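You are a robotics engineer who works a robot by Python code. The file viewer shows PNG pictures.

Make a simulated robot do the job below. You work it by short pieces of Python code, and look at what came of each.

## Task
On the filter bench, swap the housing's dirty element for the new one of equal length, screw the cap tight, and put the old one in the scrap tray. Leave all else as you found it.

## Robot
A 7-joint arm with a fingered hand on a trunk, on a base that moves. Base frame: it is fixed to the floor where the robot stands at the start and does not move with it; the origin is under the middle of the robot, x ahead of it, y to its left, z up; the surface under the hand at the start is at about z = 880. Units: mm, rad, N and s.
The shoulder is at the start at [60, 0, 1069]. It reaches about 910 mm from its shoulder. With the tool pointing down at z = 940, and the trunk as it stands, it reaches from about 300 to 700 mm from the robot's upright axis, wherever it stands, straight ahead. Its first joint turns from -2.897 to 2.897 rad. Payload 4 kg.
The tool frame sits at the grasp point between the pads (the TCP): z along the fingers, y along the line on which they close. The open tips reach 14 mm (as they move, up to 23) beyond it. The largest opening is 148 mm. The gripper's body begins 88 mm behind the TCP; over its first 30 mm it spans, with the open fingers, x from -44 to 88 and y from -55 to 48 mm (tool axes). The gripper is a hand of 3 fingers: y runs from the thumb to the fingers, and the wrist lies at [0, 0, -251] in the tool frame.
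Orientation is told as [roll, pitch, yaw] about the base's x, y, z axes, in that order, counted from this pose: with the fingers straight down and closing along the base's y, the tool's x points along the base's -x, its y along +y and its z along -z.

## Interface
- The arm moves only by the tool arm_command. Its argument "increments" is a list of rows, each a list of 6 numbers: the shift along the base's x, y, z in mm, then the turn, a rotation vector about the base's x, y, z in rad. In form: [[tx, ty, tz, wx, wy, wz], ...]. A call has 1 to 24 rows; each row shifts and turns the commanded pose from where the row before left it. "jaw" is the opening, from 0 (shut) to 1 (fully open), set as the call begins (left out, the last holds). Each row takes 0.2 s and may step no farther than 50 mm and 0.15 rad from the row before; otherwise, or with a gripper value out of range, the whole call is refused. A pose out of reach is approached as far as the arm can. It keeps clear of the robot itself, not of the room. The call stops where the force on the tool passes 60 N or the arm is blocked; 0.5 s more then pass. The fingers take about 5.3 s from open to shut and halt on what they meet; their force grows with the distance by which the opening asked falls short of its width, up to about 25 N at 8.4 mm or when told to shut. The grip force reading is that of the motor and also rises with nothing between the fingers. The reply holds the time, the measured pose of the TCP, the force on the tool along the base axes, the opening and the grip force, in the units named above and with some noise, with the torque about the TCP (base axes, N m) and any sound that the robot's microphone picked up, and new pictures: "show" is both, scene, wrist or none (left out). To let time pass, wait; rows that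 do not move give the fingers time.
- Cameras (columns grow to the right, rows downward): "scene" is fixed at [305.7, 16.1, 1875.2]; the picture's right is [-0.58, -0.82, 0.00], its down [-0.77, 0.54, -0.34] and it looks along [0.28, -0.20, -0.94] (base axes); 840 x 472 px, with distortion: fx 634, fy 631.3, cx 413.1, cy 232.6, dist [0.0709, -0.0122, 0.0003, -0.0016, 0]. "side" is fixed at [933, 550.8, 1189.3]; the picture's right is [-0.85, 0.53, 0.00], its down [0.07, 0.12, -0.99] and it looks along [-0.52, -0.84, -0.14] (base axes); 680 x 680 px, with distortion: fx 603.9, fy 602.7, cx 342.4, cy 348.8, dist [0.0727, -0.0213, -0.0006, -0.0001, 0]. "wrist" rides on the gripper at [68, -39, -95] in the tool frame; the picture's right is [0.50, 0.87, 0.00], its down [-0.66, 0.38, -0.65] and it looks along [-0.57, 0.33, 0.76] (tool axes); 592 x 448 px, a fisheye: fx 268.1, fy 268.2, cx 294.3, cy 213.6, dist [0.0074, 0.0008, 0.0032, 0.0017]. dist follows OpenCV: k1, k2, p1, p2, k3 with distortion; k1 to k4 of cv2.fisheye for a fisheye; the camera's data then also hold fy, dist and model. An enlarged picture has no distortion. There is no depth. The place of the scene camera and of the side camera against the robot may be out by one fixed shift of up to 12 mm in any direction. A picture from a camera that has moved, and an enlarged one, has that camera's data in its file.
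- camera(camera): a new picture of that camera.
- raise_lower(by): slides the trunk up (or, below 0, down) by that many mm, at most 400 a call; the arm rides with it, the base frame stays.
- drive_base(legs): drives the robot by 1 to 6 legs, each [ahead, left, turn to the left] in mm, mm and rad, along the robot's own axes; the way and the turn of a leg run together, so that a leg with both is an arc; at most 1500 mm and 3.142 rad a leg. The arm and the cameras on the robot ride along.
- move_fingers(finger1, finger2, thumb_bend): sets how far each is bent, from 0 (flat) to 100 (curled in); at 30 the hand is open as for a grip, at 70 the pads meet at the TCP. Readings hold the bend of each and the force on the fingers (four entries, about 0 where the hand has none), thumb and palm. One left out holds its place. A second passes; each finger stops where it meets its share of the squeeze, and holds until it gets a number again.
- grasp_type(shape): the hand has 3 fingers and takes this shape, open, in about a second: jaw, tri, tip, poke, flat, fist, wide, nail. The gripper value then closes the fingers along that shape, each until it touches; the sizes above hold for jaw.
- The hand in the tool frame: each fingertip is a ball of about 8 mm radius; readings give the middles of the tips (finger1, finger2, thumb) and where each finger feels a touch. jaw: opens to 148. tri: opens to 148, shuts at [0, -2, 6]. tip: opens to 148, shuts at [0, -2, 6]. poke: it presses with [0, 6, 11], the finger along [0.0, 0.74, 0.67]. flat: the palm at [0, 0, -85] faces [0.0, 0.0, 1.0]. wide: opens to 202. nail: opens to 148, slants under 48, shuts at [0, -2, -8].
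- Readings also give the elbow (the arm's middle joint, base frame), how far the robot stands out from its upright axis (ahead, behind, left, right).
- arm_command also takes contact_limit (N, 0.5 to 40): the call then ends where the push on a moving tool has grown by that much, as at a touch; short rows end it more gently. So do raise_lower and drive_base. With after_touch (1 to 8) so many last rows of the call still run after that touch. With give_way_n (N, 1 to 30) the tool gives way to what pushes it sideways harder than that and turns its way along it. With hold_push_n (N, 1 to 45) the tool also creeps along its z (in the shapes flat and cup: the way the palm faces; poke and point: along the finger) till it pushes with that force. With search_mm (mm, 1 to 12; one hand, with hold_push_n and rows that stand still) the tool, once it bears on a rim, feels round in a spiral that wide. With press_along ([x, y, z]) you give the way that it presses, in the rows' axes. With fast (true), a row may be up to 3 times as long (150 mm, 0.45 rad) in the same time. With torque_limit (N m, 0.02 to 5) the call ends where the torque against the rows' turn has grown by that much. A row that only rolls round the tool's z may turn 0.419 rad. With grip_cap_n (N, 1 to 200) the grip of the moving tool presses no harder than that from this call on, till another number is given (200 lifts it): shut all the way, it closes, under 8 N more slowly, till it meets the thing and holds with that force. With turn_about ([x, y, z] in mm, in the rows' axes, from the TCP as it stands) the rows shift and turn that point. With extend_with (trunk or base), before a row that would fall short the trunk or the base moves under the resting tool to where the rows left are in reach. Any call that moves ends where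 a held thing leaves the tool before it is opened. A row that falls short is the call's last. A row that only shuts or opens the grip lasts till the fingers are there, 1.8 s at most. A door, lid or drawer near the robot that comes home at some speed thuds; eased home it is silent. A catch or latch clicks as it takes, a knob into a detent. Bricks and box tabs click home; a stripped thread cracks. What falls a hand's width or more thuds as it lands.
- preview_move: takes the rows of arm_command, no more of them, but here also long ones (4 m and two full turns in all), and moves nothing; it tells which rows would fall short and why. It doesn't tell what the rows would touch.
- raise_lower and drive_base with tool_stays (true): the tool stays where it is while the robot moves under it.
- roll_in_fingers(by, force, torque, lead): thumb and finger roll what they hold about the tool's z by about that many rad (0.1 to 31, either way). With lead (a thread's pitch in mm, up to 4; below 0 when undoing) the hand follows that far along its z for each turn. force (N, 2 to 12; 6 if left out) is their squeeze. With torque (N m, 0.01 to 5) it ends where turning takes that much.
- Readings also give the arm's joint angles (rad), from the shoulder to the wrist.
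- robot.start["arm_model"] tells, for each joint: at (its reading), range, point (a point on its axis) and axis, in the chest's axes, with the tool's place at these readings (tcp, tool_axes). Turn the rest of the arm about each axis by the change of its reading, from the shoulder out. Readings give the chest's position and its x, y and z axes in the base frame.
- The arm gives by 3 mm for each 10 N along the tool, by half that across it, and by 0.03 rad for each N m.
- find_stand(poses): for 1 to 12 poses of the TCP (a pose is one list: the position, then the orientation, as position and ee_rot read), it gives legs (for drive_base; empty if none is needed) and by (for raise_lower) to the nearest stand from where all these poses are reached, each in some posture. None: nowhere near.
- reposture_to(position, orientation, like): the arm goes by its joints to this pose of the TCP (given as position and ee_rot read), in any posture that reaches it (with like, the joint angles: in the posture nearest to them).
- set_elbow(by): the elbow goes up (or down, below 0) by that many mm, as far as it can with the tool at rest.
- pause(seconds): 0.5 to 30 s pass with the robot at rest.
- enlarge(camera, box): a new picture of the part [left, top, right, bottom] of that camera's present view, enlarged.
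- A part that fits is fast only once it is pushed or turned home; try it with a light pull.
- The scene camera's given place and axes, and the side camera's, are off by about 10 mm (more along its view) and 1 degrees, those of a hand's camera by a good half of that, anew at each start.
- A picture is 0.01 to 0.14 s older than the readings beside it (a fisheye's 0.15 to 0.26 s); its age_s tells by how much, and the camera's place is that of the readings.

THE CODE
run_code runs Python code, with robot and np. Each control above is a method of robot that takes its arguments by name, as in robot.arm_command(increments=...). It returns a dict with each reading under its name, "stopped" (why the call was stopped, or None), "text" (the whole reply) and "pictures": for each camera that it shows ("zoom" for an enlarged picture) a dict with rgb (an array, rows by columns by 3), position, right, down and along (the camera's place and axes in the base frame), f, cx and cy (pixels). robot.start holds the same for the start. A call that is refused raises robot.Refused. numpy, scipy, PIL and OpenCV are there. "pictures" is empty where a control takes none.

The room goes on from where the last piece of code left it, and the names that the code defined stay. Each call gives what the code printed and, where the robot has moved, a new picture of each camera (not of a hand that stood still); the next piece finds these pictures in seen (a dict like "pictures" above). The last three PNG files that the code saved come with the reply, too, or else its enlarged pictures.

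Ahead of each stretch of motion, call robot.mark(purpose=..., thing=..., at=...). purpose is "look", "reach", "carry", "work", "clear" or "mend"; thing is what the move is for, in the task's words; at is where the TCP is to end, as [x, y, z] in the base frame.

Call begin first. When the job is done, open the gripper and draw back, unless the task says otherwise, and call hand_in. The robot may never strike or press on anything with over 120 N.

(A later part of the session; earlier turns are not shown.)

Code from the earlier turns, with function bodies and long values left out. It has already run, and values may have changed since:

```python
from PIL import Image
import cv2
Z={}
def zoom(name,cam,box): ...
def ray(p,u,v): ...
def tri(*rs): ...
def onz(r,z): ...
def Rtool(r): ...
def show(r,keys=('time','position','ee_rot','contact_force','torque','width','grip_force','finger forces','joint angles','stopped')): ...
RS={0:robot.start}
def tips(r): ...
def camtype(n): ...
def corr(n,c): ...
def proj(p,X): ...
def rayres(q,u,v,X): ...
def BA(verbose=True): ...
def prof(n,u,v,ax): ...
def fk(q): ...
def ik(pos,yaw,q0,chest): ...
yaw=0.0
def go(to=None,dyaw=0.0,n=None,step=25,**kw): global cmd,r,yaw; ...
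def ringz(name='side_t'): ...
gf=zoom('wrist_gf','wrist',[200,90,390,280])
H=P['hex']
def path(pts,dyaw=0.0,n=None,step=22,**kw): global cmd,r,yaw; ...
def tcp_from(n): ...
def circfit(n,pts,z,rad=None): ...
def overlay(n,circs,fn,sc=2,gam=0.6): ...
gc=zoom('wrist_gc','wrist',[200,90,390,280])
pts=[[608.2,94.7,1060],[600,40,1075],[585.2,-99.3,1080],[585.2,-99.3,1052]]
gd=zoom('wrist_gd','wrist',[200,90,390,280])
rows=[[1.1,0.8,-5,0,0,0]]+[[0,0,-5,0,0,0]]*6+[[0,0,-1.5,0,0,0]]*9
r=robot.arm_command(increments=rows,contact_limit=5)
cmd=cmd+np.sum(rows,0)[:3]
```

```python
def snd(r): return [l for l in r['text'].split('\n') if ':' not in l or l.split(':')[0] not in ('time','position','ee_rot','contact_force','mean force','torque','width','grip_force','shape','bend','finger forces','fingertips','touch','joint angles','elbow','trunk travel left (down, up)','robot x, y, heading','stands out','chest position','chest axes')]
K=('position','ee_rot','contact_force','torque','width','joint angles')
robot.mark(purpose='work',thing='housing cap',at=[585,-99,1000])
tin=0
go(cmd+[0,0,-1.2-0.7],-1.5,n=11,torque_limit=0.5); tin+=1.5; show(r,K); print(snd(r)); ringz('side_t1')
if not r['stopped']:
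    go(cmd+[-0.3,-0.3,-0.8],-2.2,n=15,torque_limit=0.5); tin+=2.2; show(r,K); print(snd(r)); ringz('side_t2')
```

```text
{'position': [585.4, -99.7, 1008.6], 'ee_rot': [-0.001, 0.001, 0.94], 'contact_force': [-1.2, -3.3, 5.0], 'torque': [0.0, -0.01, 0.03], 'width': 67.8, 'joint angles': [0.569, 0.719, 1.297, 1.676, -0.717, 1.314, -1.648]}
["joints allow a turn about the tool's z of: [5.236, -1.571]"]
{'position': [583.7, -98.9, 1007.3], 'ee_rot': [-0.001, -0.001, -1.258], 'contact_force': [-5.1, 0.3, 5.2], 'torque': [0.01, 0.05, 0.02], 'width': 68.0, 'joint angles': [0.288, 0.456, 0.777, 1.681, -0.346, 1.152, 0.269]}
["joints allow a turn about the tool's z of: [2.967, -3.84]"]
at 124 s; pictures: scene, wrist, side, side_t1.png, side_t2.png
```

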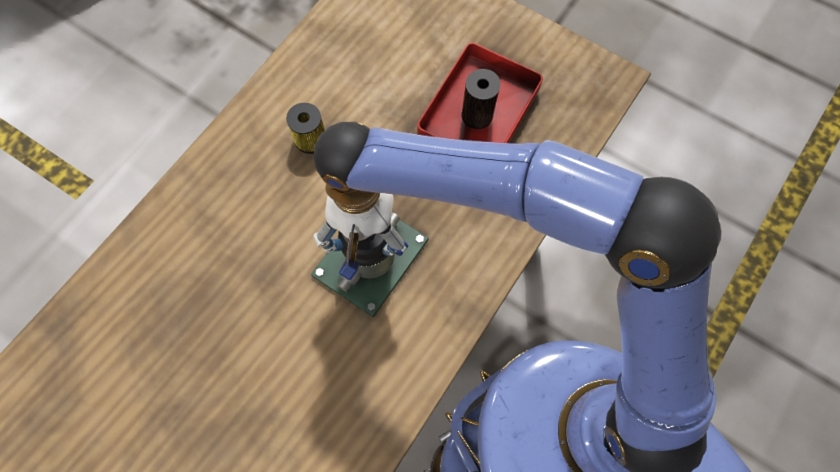

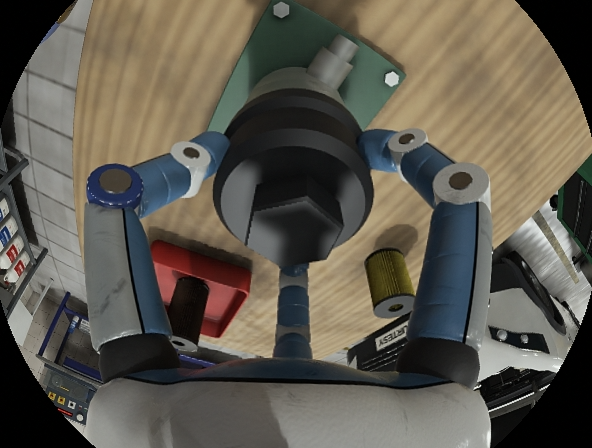

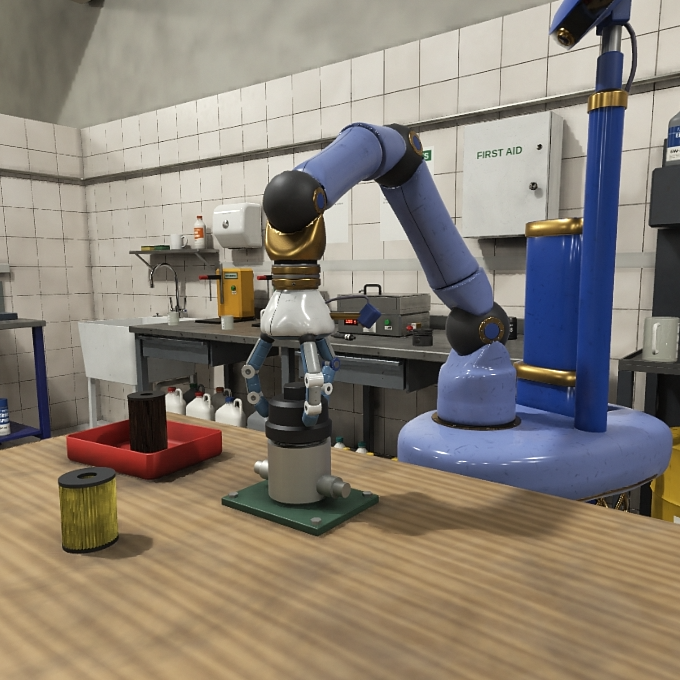

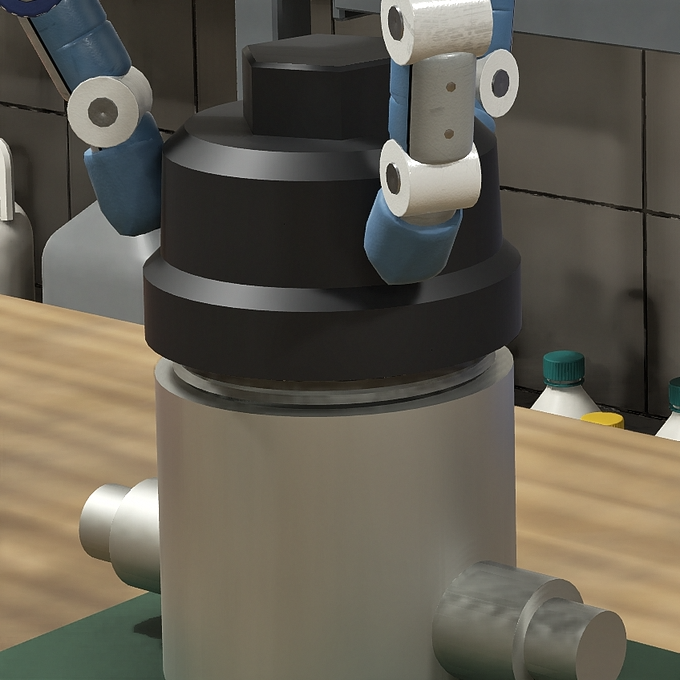

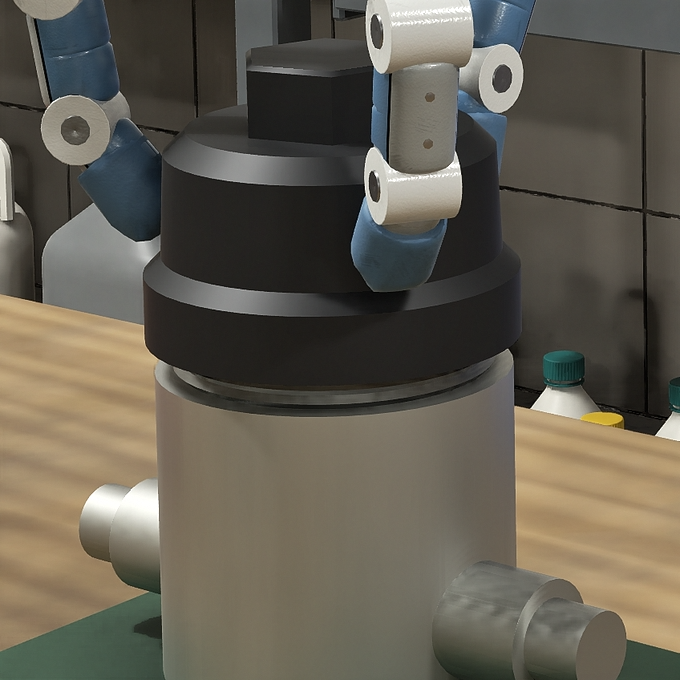

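```python
go(cmd+[-0.7,-0.2,-0.7],-2.85,n=20,torque_limit=0.5); tin+=2.85; show(r,K); print(snd(r),cmd)
assert not r['stopped']
go(n=2,jaw=0.62); assert r['width']>84
go([585.2,-99.2,1006.0],6.4,n=16,fast=True); show(r,K)
go(n=4,jaw=0.0); show(r,K); assert 62<r['width']<72
go(cmd+[0,0,-2.0],-3.2,n=22,torque_limit=0.5); tin+=3.2; show(r,K); print(snd(r))
assert not r['stopped']
go(cmd+[0,0,-1.2],-3.2,n=22,torque_limit=0.5); tin+=3.2; show(r,K); print(snd(r),tin,cmd,yaw)
ringz()
```

```text
{'position': [588.2, -98.2, 1005.6], 'ee_rot': [-0.001, -0.001, 2.178], 'contact_force': [0.7, -0.6, 2.8], 'torque': [-0.05, 0.04, 0.04], 'width': 67.8, 'joint angles': [-0.131, 0.367, 0.211, 1.676, -0.082, 1.107, 2.901]}
["joints allow a turn about the tool's z of: [0.175, -6.283]"] [ 585.3  -99.  1004.9]
{'position': [585.2, -97.8, 1007.0], 'ee_rot': [0.001, -0.003, 2.297], 'contact_force': [0.5, -0.1, 0.3], 'torque': [-0.02, 0.02, 0.03], 'width': 91.3, 'joint angles': [0.607, 0.892, 1.491, 1.674, -0.895, 1.443, -2.873]}
{'position': [585.7, -98.1, 1005.2], 'ee_rot': [0.001, -0.003, 2.296], 'contact_force': [0.9, 0.1, 0.1], 'torque': [0.0, 0.01, -0.03], 'width': 67.4, 'joint angles': [0.607, 0.894, 1.489, 1.674, -0.895, 1.443, -2.873]}
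{'position': [585.6, -98.4, 1004.9], 'ee_rot': [-0.003, 0.003, -0.903], 'contact_force': [-3.2, -1.9, 0.1], 'torque': [-0.03, -0.06, 0.07], 'width': 67.9, 'joint angles': [0.314, 0.469, 0.813, 1.681, -0.367, 1.157, -0.07]}
["joints allow a turn about the tool's z of: [3.316, -3.491]"]
{'position': [585.5, -98.6, 1003.5], 'ee_rot': [0.002, 0.0, 2.182], 'contact_force': [-0.1, -0.2, 2.6], 'torque': [0.04, -0.03, 0.02], 'width': 67.8, 'joint angles': [-0.154, 0.368, 0.183, 1.679, -0.073, 1.103, 2.892]}
["joints allow a turn about the tool's z of: [0.175, -6.283]"] 12.95 [ 585.2  -99.2 1002.8] -4.110000000000001
at 146 s; pictures: scene, wrist, side, side_t.png
```

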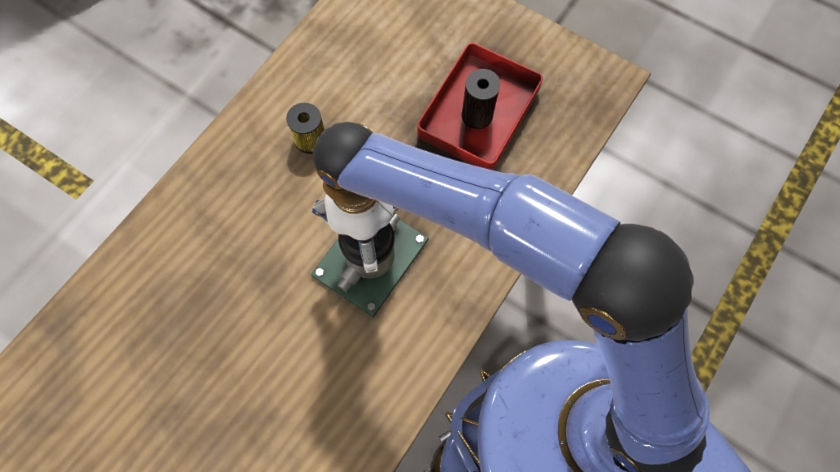

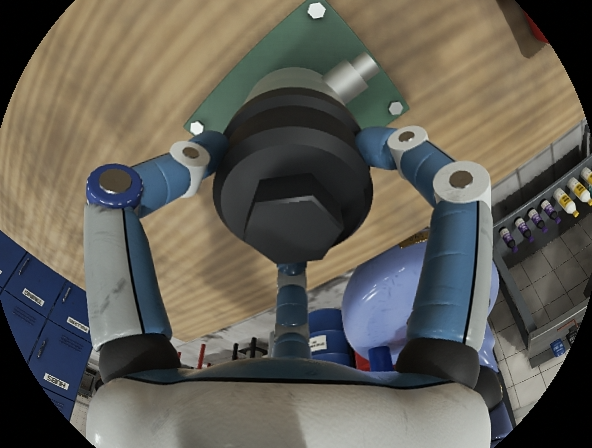

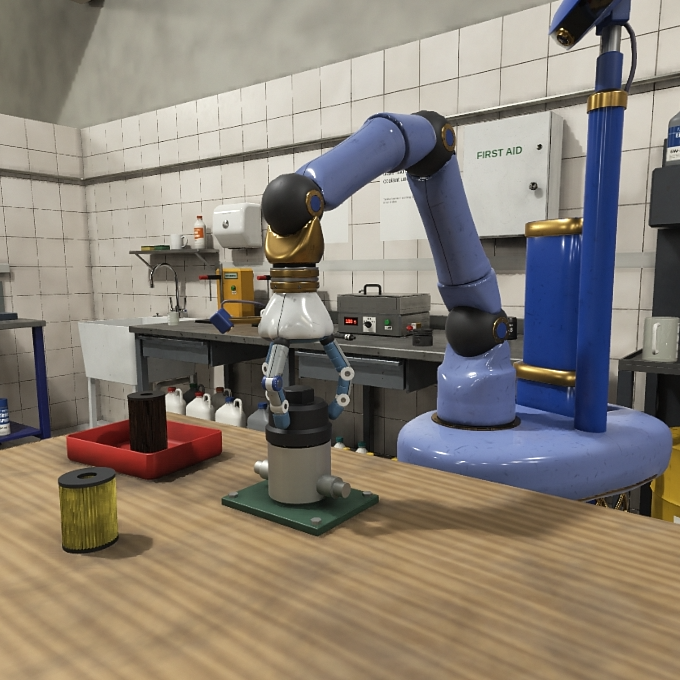

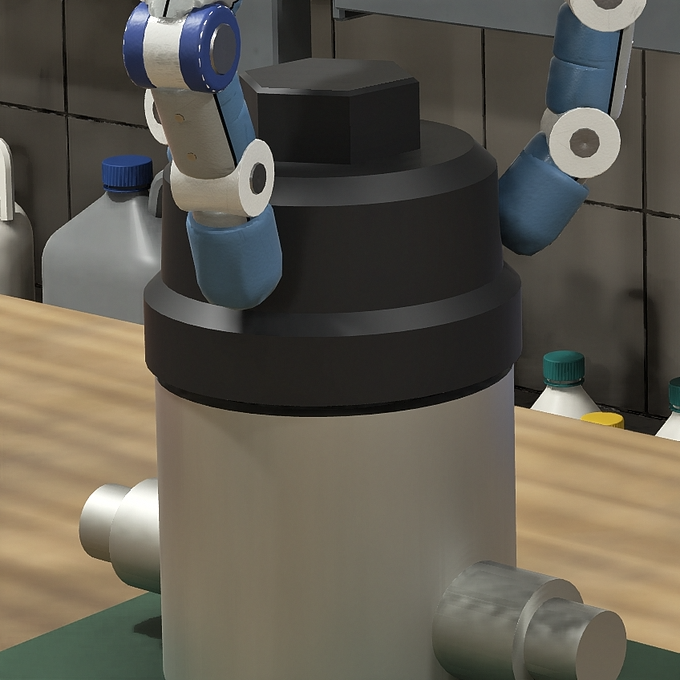

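```python
go(n=2,jaw=0.62); assert r['width']>84
go([585.2,-99.2,1003.6],6.5,n=16,fast=True); show(r,K)
go(n=4,jaw=0.0); show(r,K); assert 62<r['width']<72
ga=zoom('wrist_ga','wrist',[200,90,390,280])
go(cmd+[0,0,-2.0],-3.3,n=23,torque_limit=0.6); tin+=3.3; show(r,K); print(snd(r))
assert not r['stopped']
angs=[0.145]*13+[0.1]*2+[0.07]*9
y0=r['ee_rot'][2]
r=robot.arm_command(increments=[[0,0,-0.38*a,0,0,-a] for a in angs],torque_limit=0.8)
d=(y0-r['ee_rot'][2])%(2*np.pi); tin+=d; yaw-=d; cmd[2]-=0.38*d
print(r['text'],tin,yaw)
gb=zoom('wrist_gb','wrist',[200,90,390,280]);Image.fromarray(np.hstack([ga['rgb'],gb['rgb']])).save('m1.png')
ringz()
```

```text
{'position': [587.6, -98.6, 1002.6], 'ee_rot': [-0.001, -0.004, 2.403], 'contact_force': [-0.2, -0.3, -0.2], 'torque': [0.0, 0.0, -0.01], 'width': 91.3, 'joint angles': [0.609, 0.906, 1.492, 1.682, -0.911, 1.44, -2.971]}
{'position': [586.4, -98.4, 1002.3], 'ee_rot': [-0.001, -0.004, 2.403], 'contact_force': [-1.0, 0.4, -0.4], 'torque': [-0.01, 0.02, 0.06], 'width': 69.2, 'joint angles': [0.607, 0.904, 1.492, 1.681, -0.909, 1.442, -2.972]}
wrist_ga 741.4 293.5 390.7 (592, 592, 3)
{'position': [584.5, -99.6, 1000.7], 'ee_rot': [-0.003, 0.001, -0.899], 'contact_force': [-4.7, -1.0, -0.1], 'torque': [-0.05, -0.03, 0.06], 'width': 69.2, 'joint angles': [0.318, 0.475, 0.819, 1.691, -0.375, 1.145, -0.065]}
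["joints allow a turn about the tool's z of: [3.316, -3.491]"]
time: 163.1
position: [584.0, -97.3, 1000.4]
ee_rot: [-0.004, -0.002, 2.688]
contact_force: [-0.9, 3.0, 0.6]
torque: [-0.06, -0.06, 0.88]
width: 69.1
grip_force: 25.4
shape: jaw
bend: [51.0, 52.0, 51.0]
finger forces: [26.4, 21.2, 0.0, 0.0, 25.3, 0.1]
fingertips: [[39.8, 17.6, 4.6], [-34.5, 23.3, 5.5], [-0.4, -40.7, 5.2]]
touch: [[35.5, 16.8, 6.2], [-30.0, 20.8, 6.2], [0.8, -36.4, 6.0]]
joint angles: [-0.101, 0.37, 0.253, 1.693, -0.101, 1.091, 2.409]
elbow: [301.6, -208.1, 1366.1]
joints allow a turn about the tool's z of: [0.698, -6.109]
trunk travel left (down, up): [-503.0, 87.0]
robot x, y, heading: [87.5, -234.7, -0.002]
stands out: [604.0, 339.0, 327.0, 326.0]
chest position: [88.4, -233.3, 1067.8]
chest axes: [[1.0, 0.0002, 0.0001], [-0.0002, 1.0, -0.0004], [-0.0001, 0.0004, 1.0]] 18.946185307179586 -3.606185307179587
wrist_gb 741.4 293.5 390.7 (592, 592, 3)
at 163 s; pictures: scene, wrist, side, wrist_gb.png, m1.png, side_t.png
```

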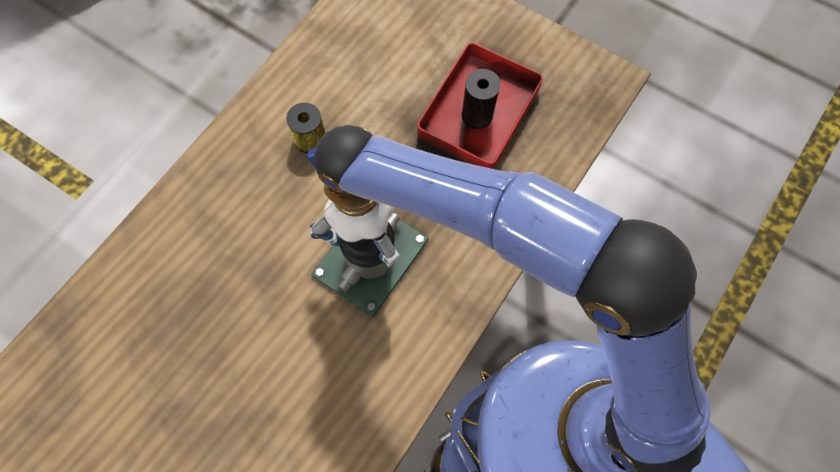

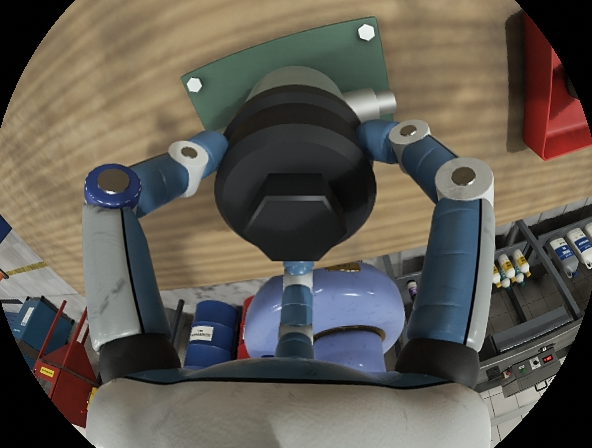

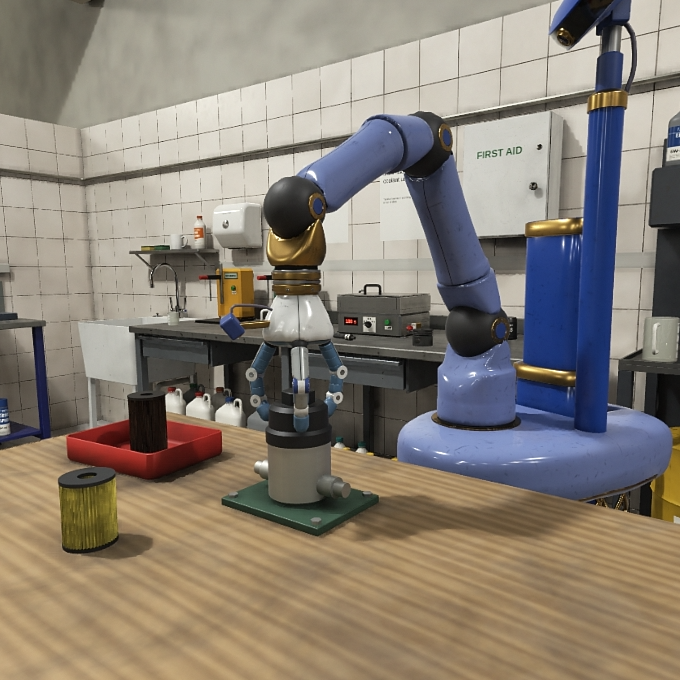

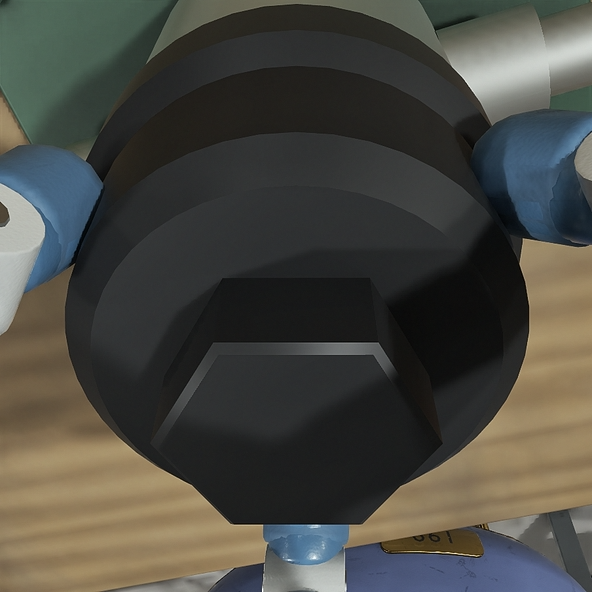

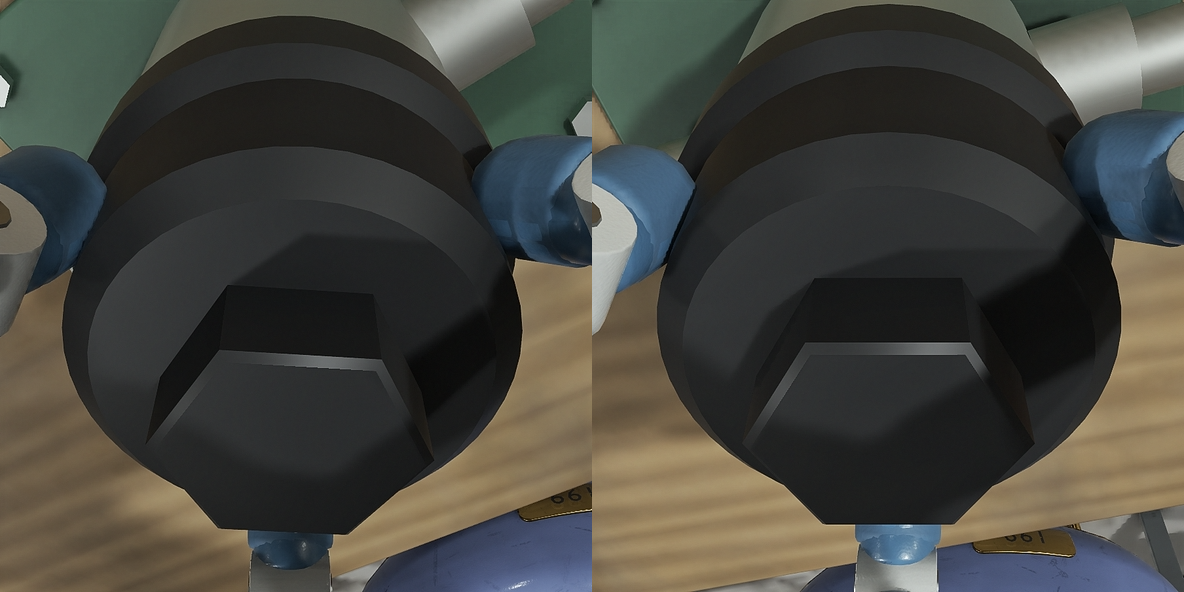

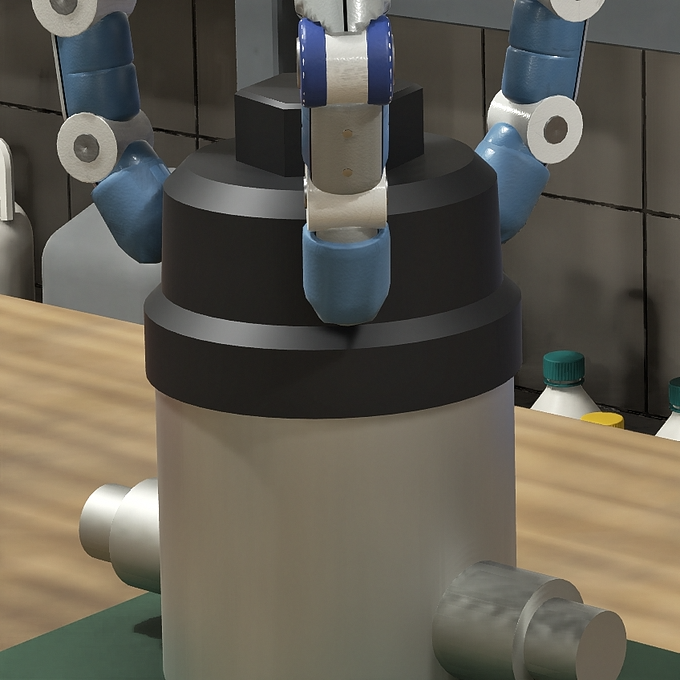

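```python
s0=Z['side_t']['rgb'].copy()
r=robot.arm_command(increments=[[0,0,0,0,0,-0.02]]*7,torque_limit=0.5); print(r['text'])
ringz(); gc2=zoom('wrist_gc2','wrist',[200,90,390,280])
Image.fromarray(np.hstack([gb['rgb'],gc2['rgb']])).save('m1.png')
br=lambda im:(255*(im/255.)**0.55).astype(np.uint8)
Image.fromarray(cv2.resize(br(np.vstack([s0[50:230,180:480],Z['side_t']['rgb'][50:230,180:480]])),None,fx=3,fy=3,interpolation=cv2.INTER_CUBIC)).save('m2.png')
```

```text
time: 165.6
position: [587.9, -100.9, 1001.7]
ee_rot: [-0.004, -0.001, 2.635]
contact_force: [4.4, -0.7, 1.1]
torque: [0.05, 0.01, 1.32]
width: 69.0
grip_force: 25.1
shape: jaw
bend: [53.0, 50.0, 51.0]
finger forces: [23.2, 27.1, 0.0, 0.0, 19.4, 0.0]
fingertips: [[35.9, 18.1, 5.9], [-39.1, 25.2, 4.4], [-0.4, -40.7, 5.2]]
touch: [[31.8, 17.2, 6.6], [-34.6, 22.8, 6.5], [-1.1, -35.6, 5.7]]
joint angles: [-0.108, 0.375, 0.239, 1.684, -0.096, 1.091, 2.452]
elbow: [303.2, -207.6, 1369.7]
joints allow a turn about the tool's z of: [0.524, -6.283]
trunk travel left (down, up): [-503.0, 87.0]
robot x, y, heading: [87.5, -234.7, -0.002]
stands out: [608.0, 339.0, 327.0, 326.0]
chest position: [88.4, -234.3, 1067.1]
chest axes: [[1.0, 0.0, -0.0003], [0.0, 1.0, 0.0], [0.0003, 0.0, 1.0]]
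stopped in row 7: the torque grew by the amount asked; the commanded pose is now the measured one
wrist_gc2 741.4 293.5 390.7 (592, 592, 3)
at 166 s; pictures: scene, wrist, side, wrist_gc2.png, m1.png, m2.png
```

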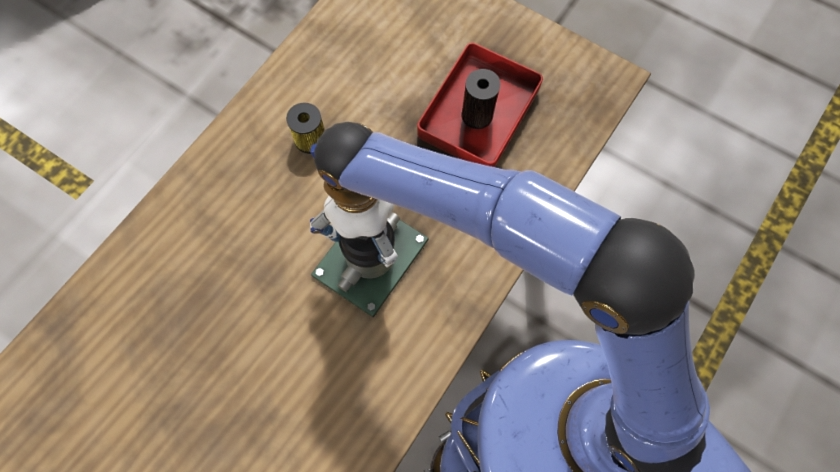

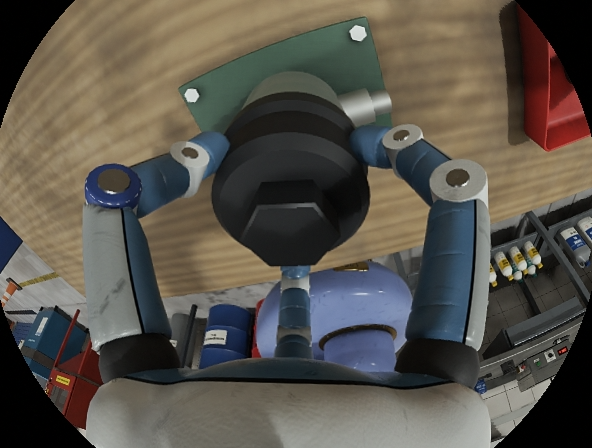

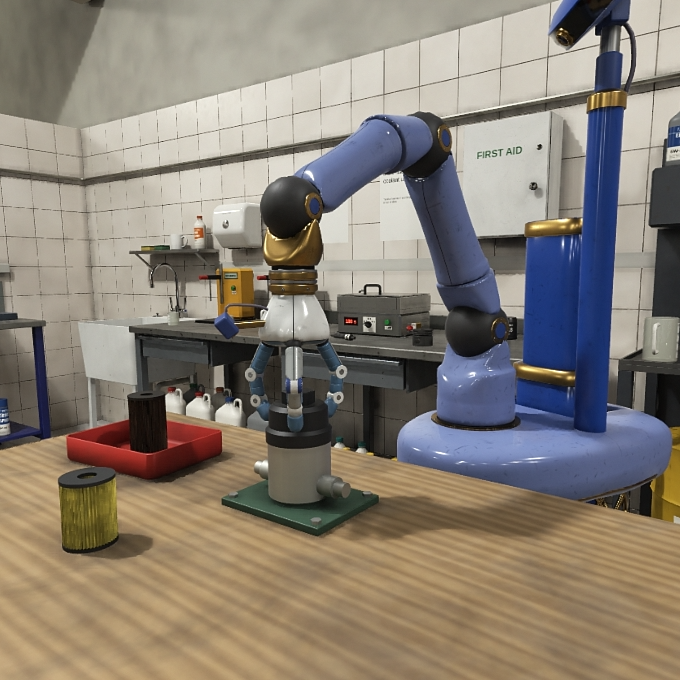

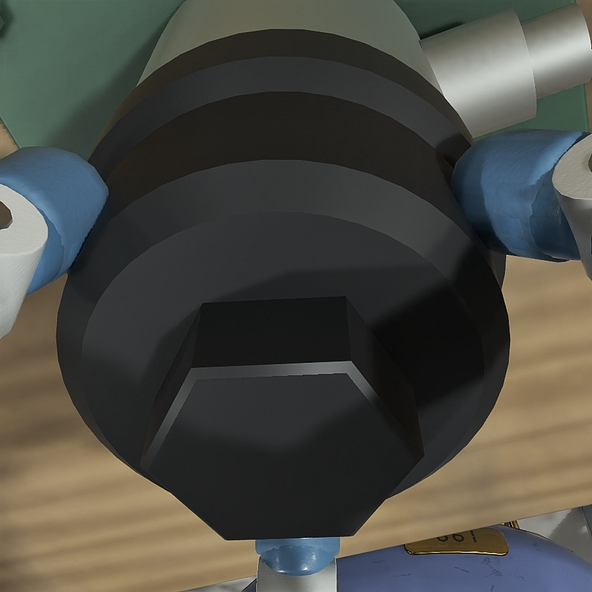

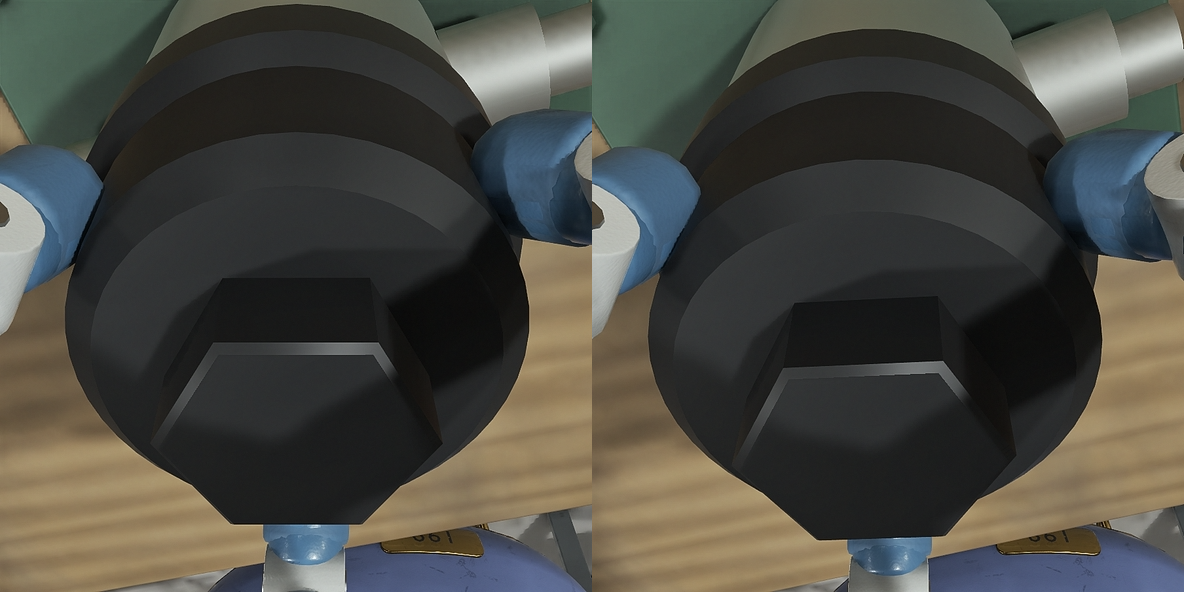

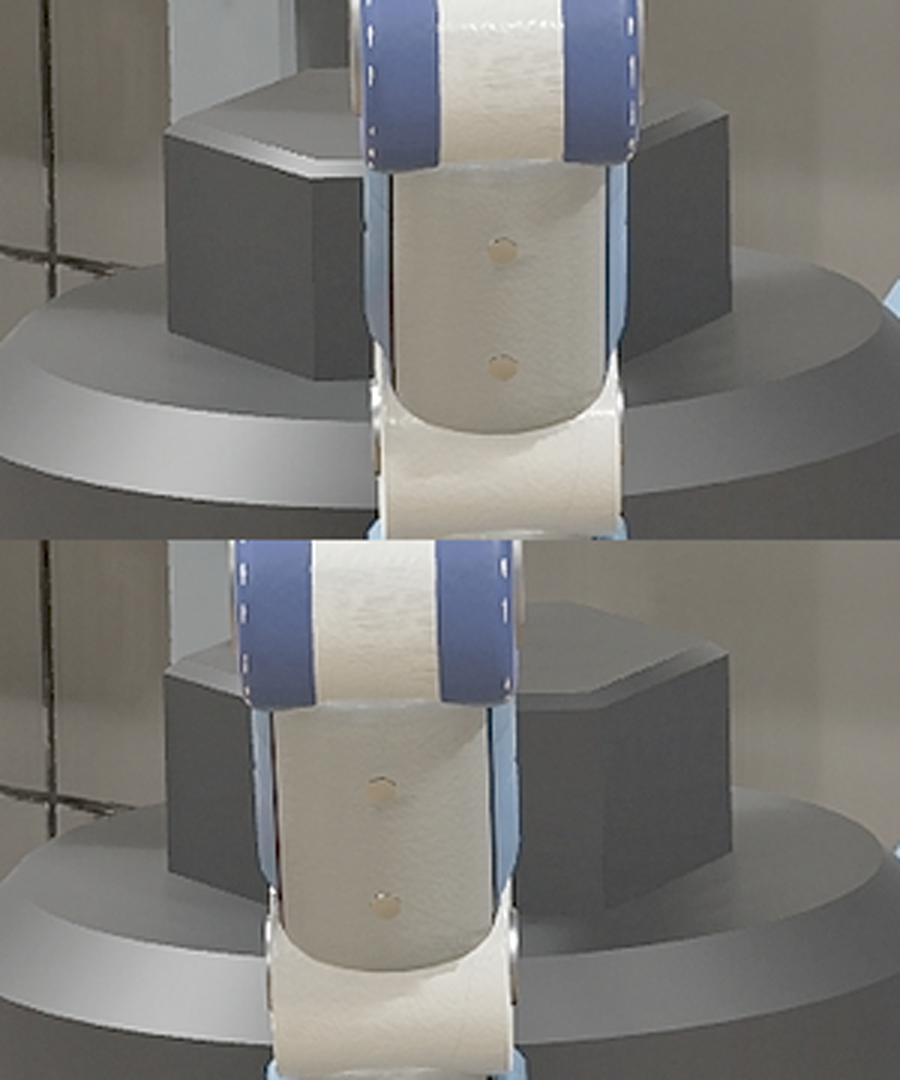

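```python
a=zoom('side_e','side',[210,370,390,550])
def edge(im,x0,x1,y0,y1):
    g=im.astype(float).mean(2)[y0:y1,x0:x1].mean(1); d=np.abs(np.diff(g)); i=np.argmax(d); w=d[max(i-2,0):i+3]; return y0+(w*np.arange(max(i-2,0),max(i-2,0)+len(w))).sum()/w.sum()
for b in [(325,345,285,310),(260,270,280,305),(400,410,275,305),(255,262,155,170),(262,268,240,255)]: print(b,round(edge(Z['side_h']['rgb'],*b),2),round(edge(a['rgb'],*b),2))
Image.fromarray(np.hstack([Z['side_h']['rgb'],a['rgb']])).save('m1.png')
```

```text
side_e 2286.5 499.6 -79.0 (680, 680, 3)
(325, 345, 285, 310) 298.36 298.36
(260, 270, 280, 305) 294.57 294.49
(400, 410, 275, 305) 290.36 290.27
(255, 262, 155, 170) 160.91 160.82
(262, 268, 240, 255) 249.17 249.16
at 166 s; pictures: side_e.png, m1.png
```

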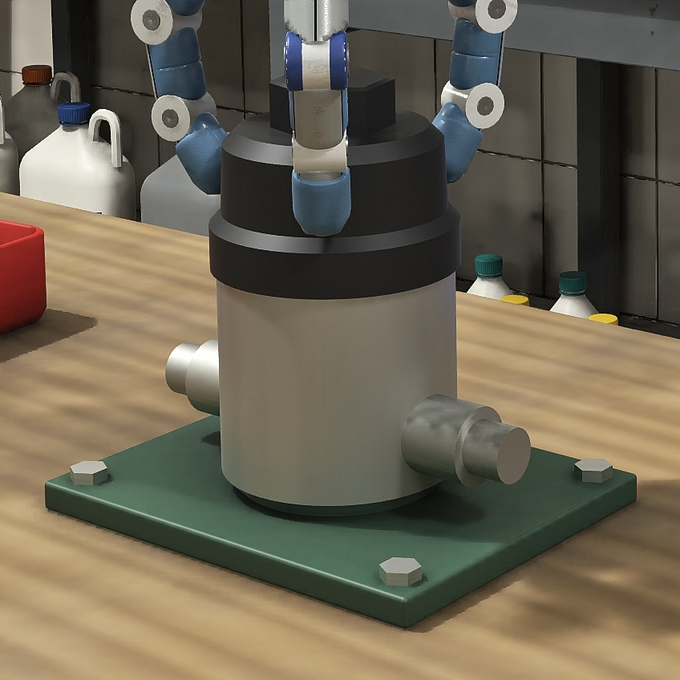

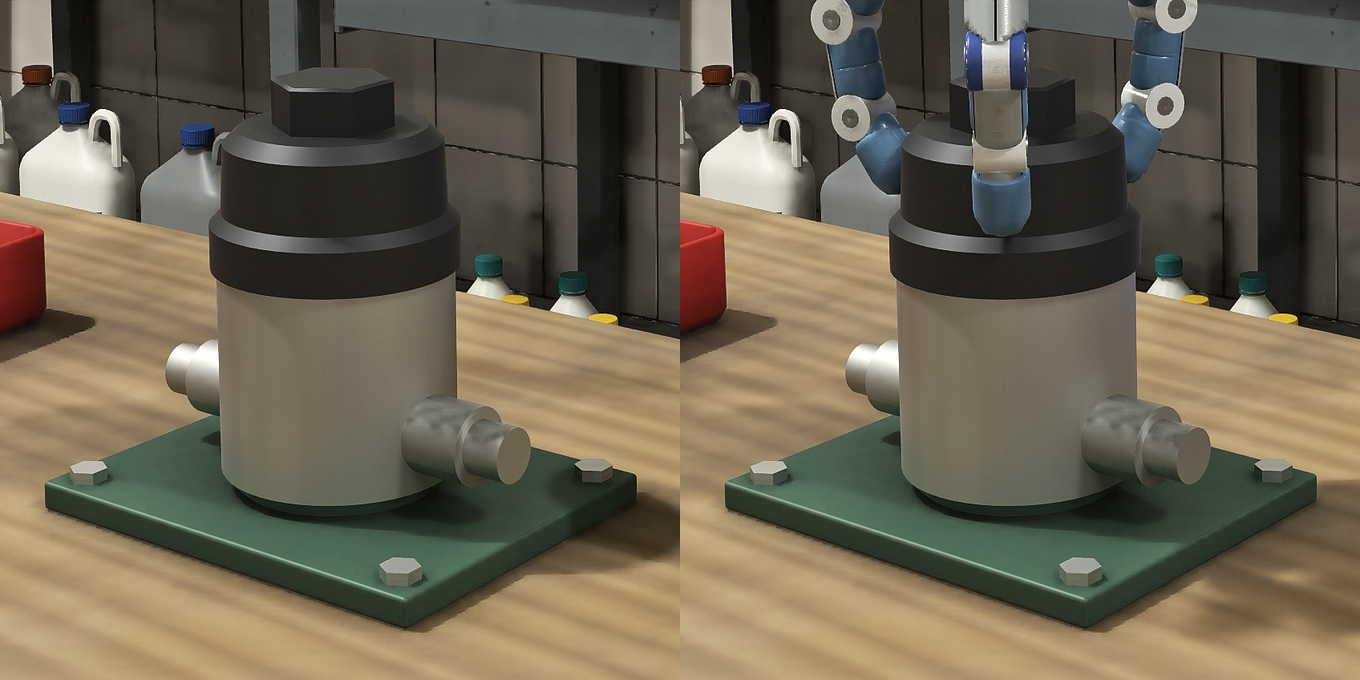

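```python
def rim(im):
    g=im.astype(float).mean(2);out=[]
    for x in range(235,440):
        c=g[275:312,x];d=np.diff(c);i=np.argmax(d);lo=c[i-5:i-2].mean();hi=c[i+4:i+7].mean()
        out.append(275+i-2+((hi-c[i-2:i+4])/(hi-lo)).sum())
    return np.array(out)
dd=rim(a['rgb'])-rim(Z['side_h']['rgb']); print('px',np.nanmean(dd),np.nanstd(dd),'mm higher',-np.nanmean(dd)/3.05)
if abs(np.nanmean(dd))<0.15:
    cmd=np.array(r['position'])
    robot.mark(purpose='clear',thing='housing cap',at=[500,-125,1190])
    go(n=2,jaw=0.66); show(r,K); assert r['width']>84
    path([[cmd[0],cmd[1],1110],[cmd[0]-10,cmd[1],1150],[500,-125,1190]],jaw=1.0); show(r)
    a=zoom('side_f','side',[30,340,400,580]); b=zoom('side_e2','side',[210,370,390,550]); c=zoom('scene_f','scene',[237,88,377,167])
    print(np.nanmean(rim(b['rgb'])-rim(Z['side_h']['rgb'])))
```

```text
px 0.005354624145493234 0.10798319486879848 mm higher -0.001755614473932208
{'position': [586.4, -98.4, 1000.5], 'ee_rot': [-0.003, 0.0, 2.597], 'contact_force': [-0.4, 0.6, 0.5], 'torque': [-0.02, 0.03, -0.02], 'width': 98.4, 'joint angles': [-0.113, 0.372, 0.232, 1.688, -0.093, 1.089, 2.489]}
{'time': 169.7, 'position': [497.9, -123.7, 1190.2], 'ee_rot': [-0.005, 0.001, 2.597], 'contact_force': [0.4, -0.4, 0.7], 'torque': [0.04, 0.03, -0.01], 'width': 148.3, 'grip_force': 0.0, 'finger forces': [0.0, 0.0, 0.1, 0.0, 0.0, 0.1], 'joint angles': [-0.094, 0.014, 0.213, 1.555, -0.002, 1.567, 2.421], 'stopped': None}
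side_f 1126.2 572.5 134.2 (680, 680, 3)
side_e2 2286.5 499.6 -79.0 (680, 680, 3)
scene_f 3797.9 1051.0 866.4 (475, 840, 3)
-0.006291409907477672
at 170 s; pictures: scene, wrist, side, side_f.png, side_e2.png, scene_f.png
```

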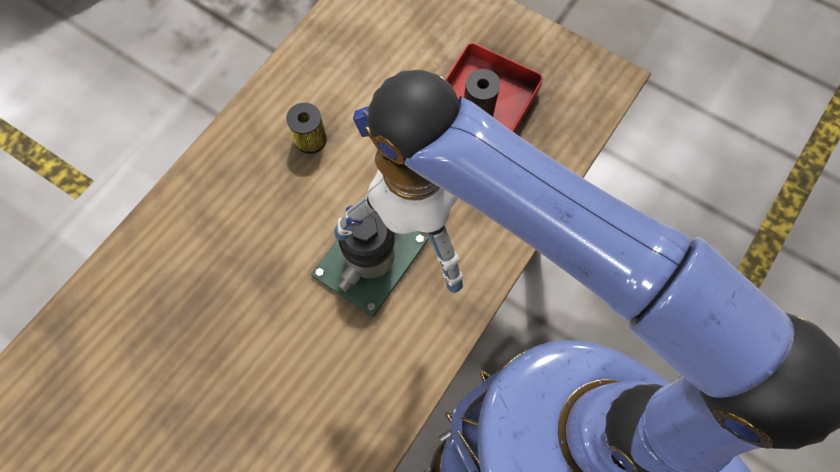

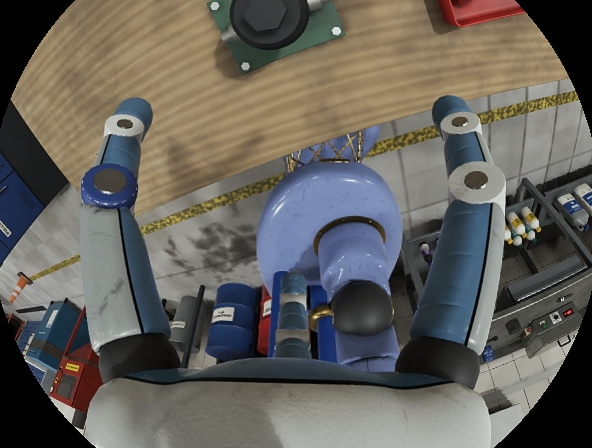

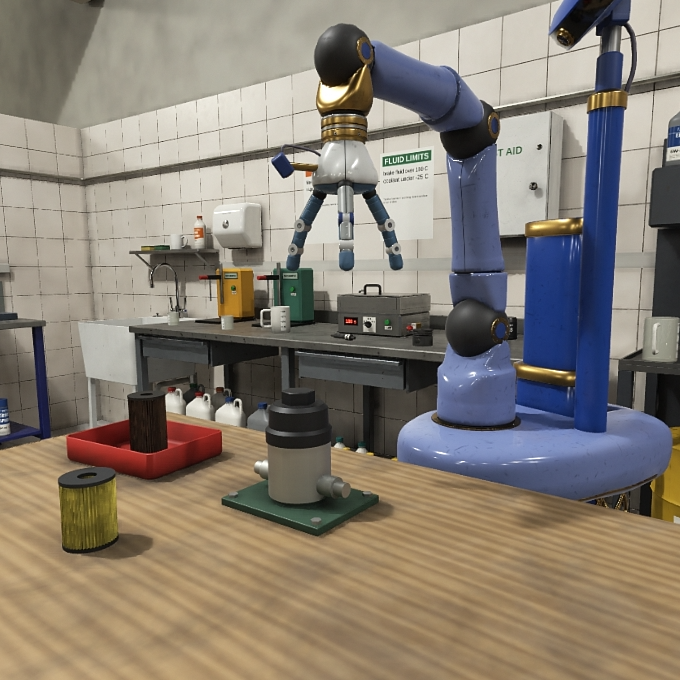

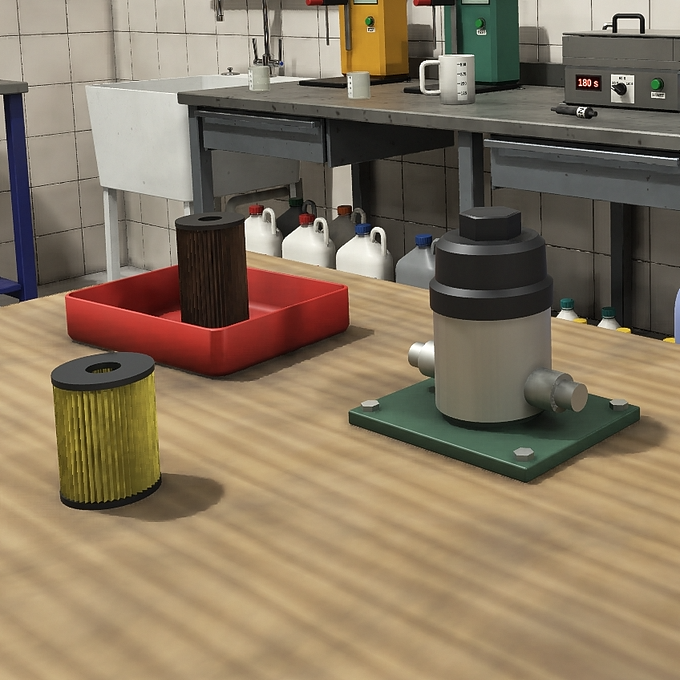

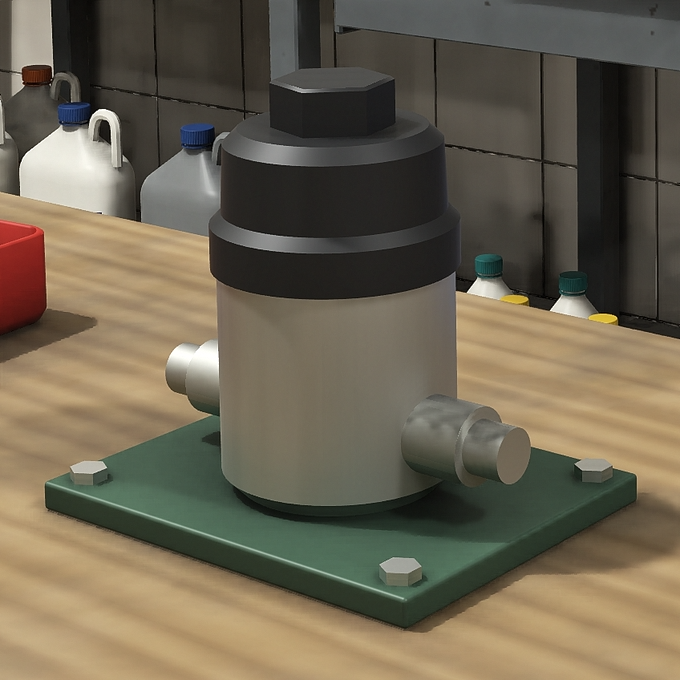

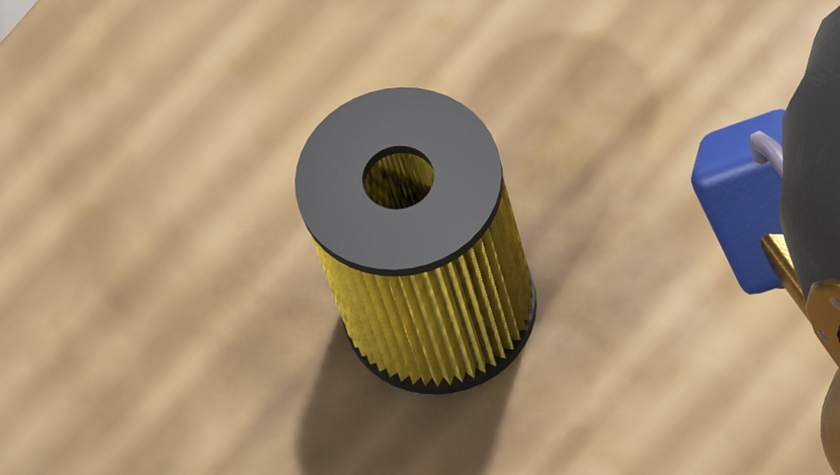

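Request:
hand_in()

```text
Handed in.
```

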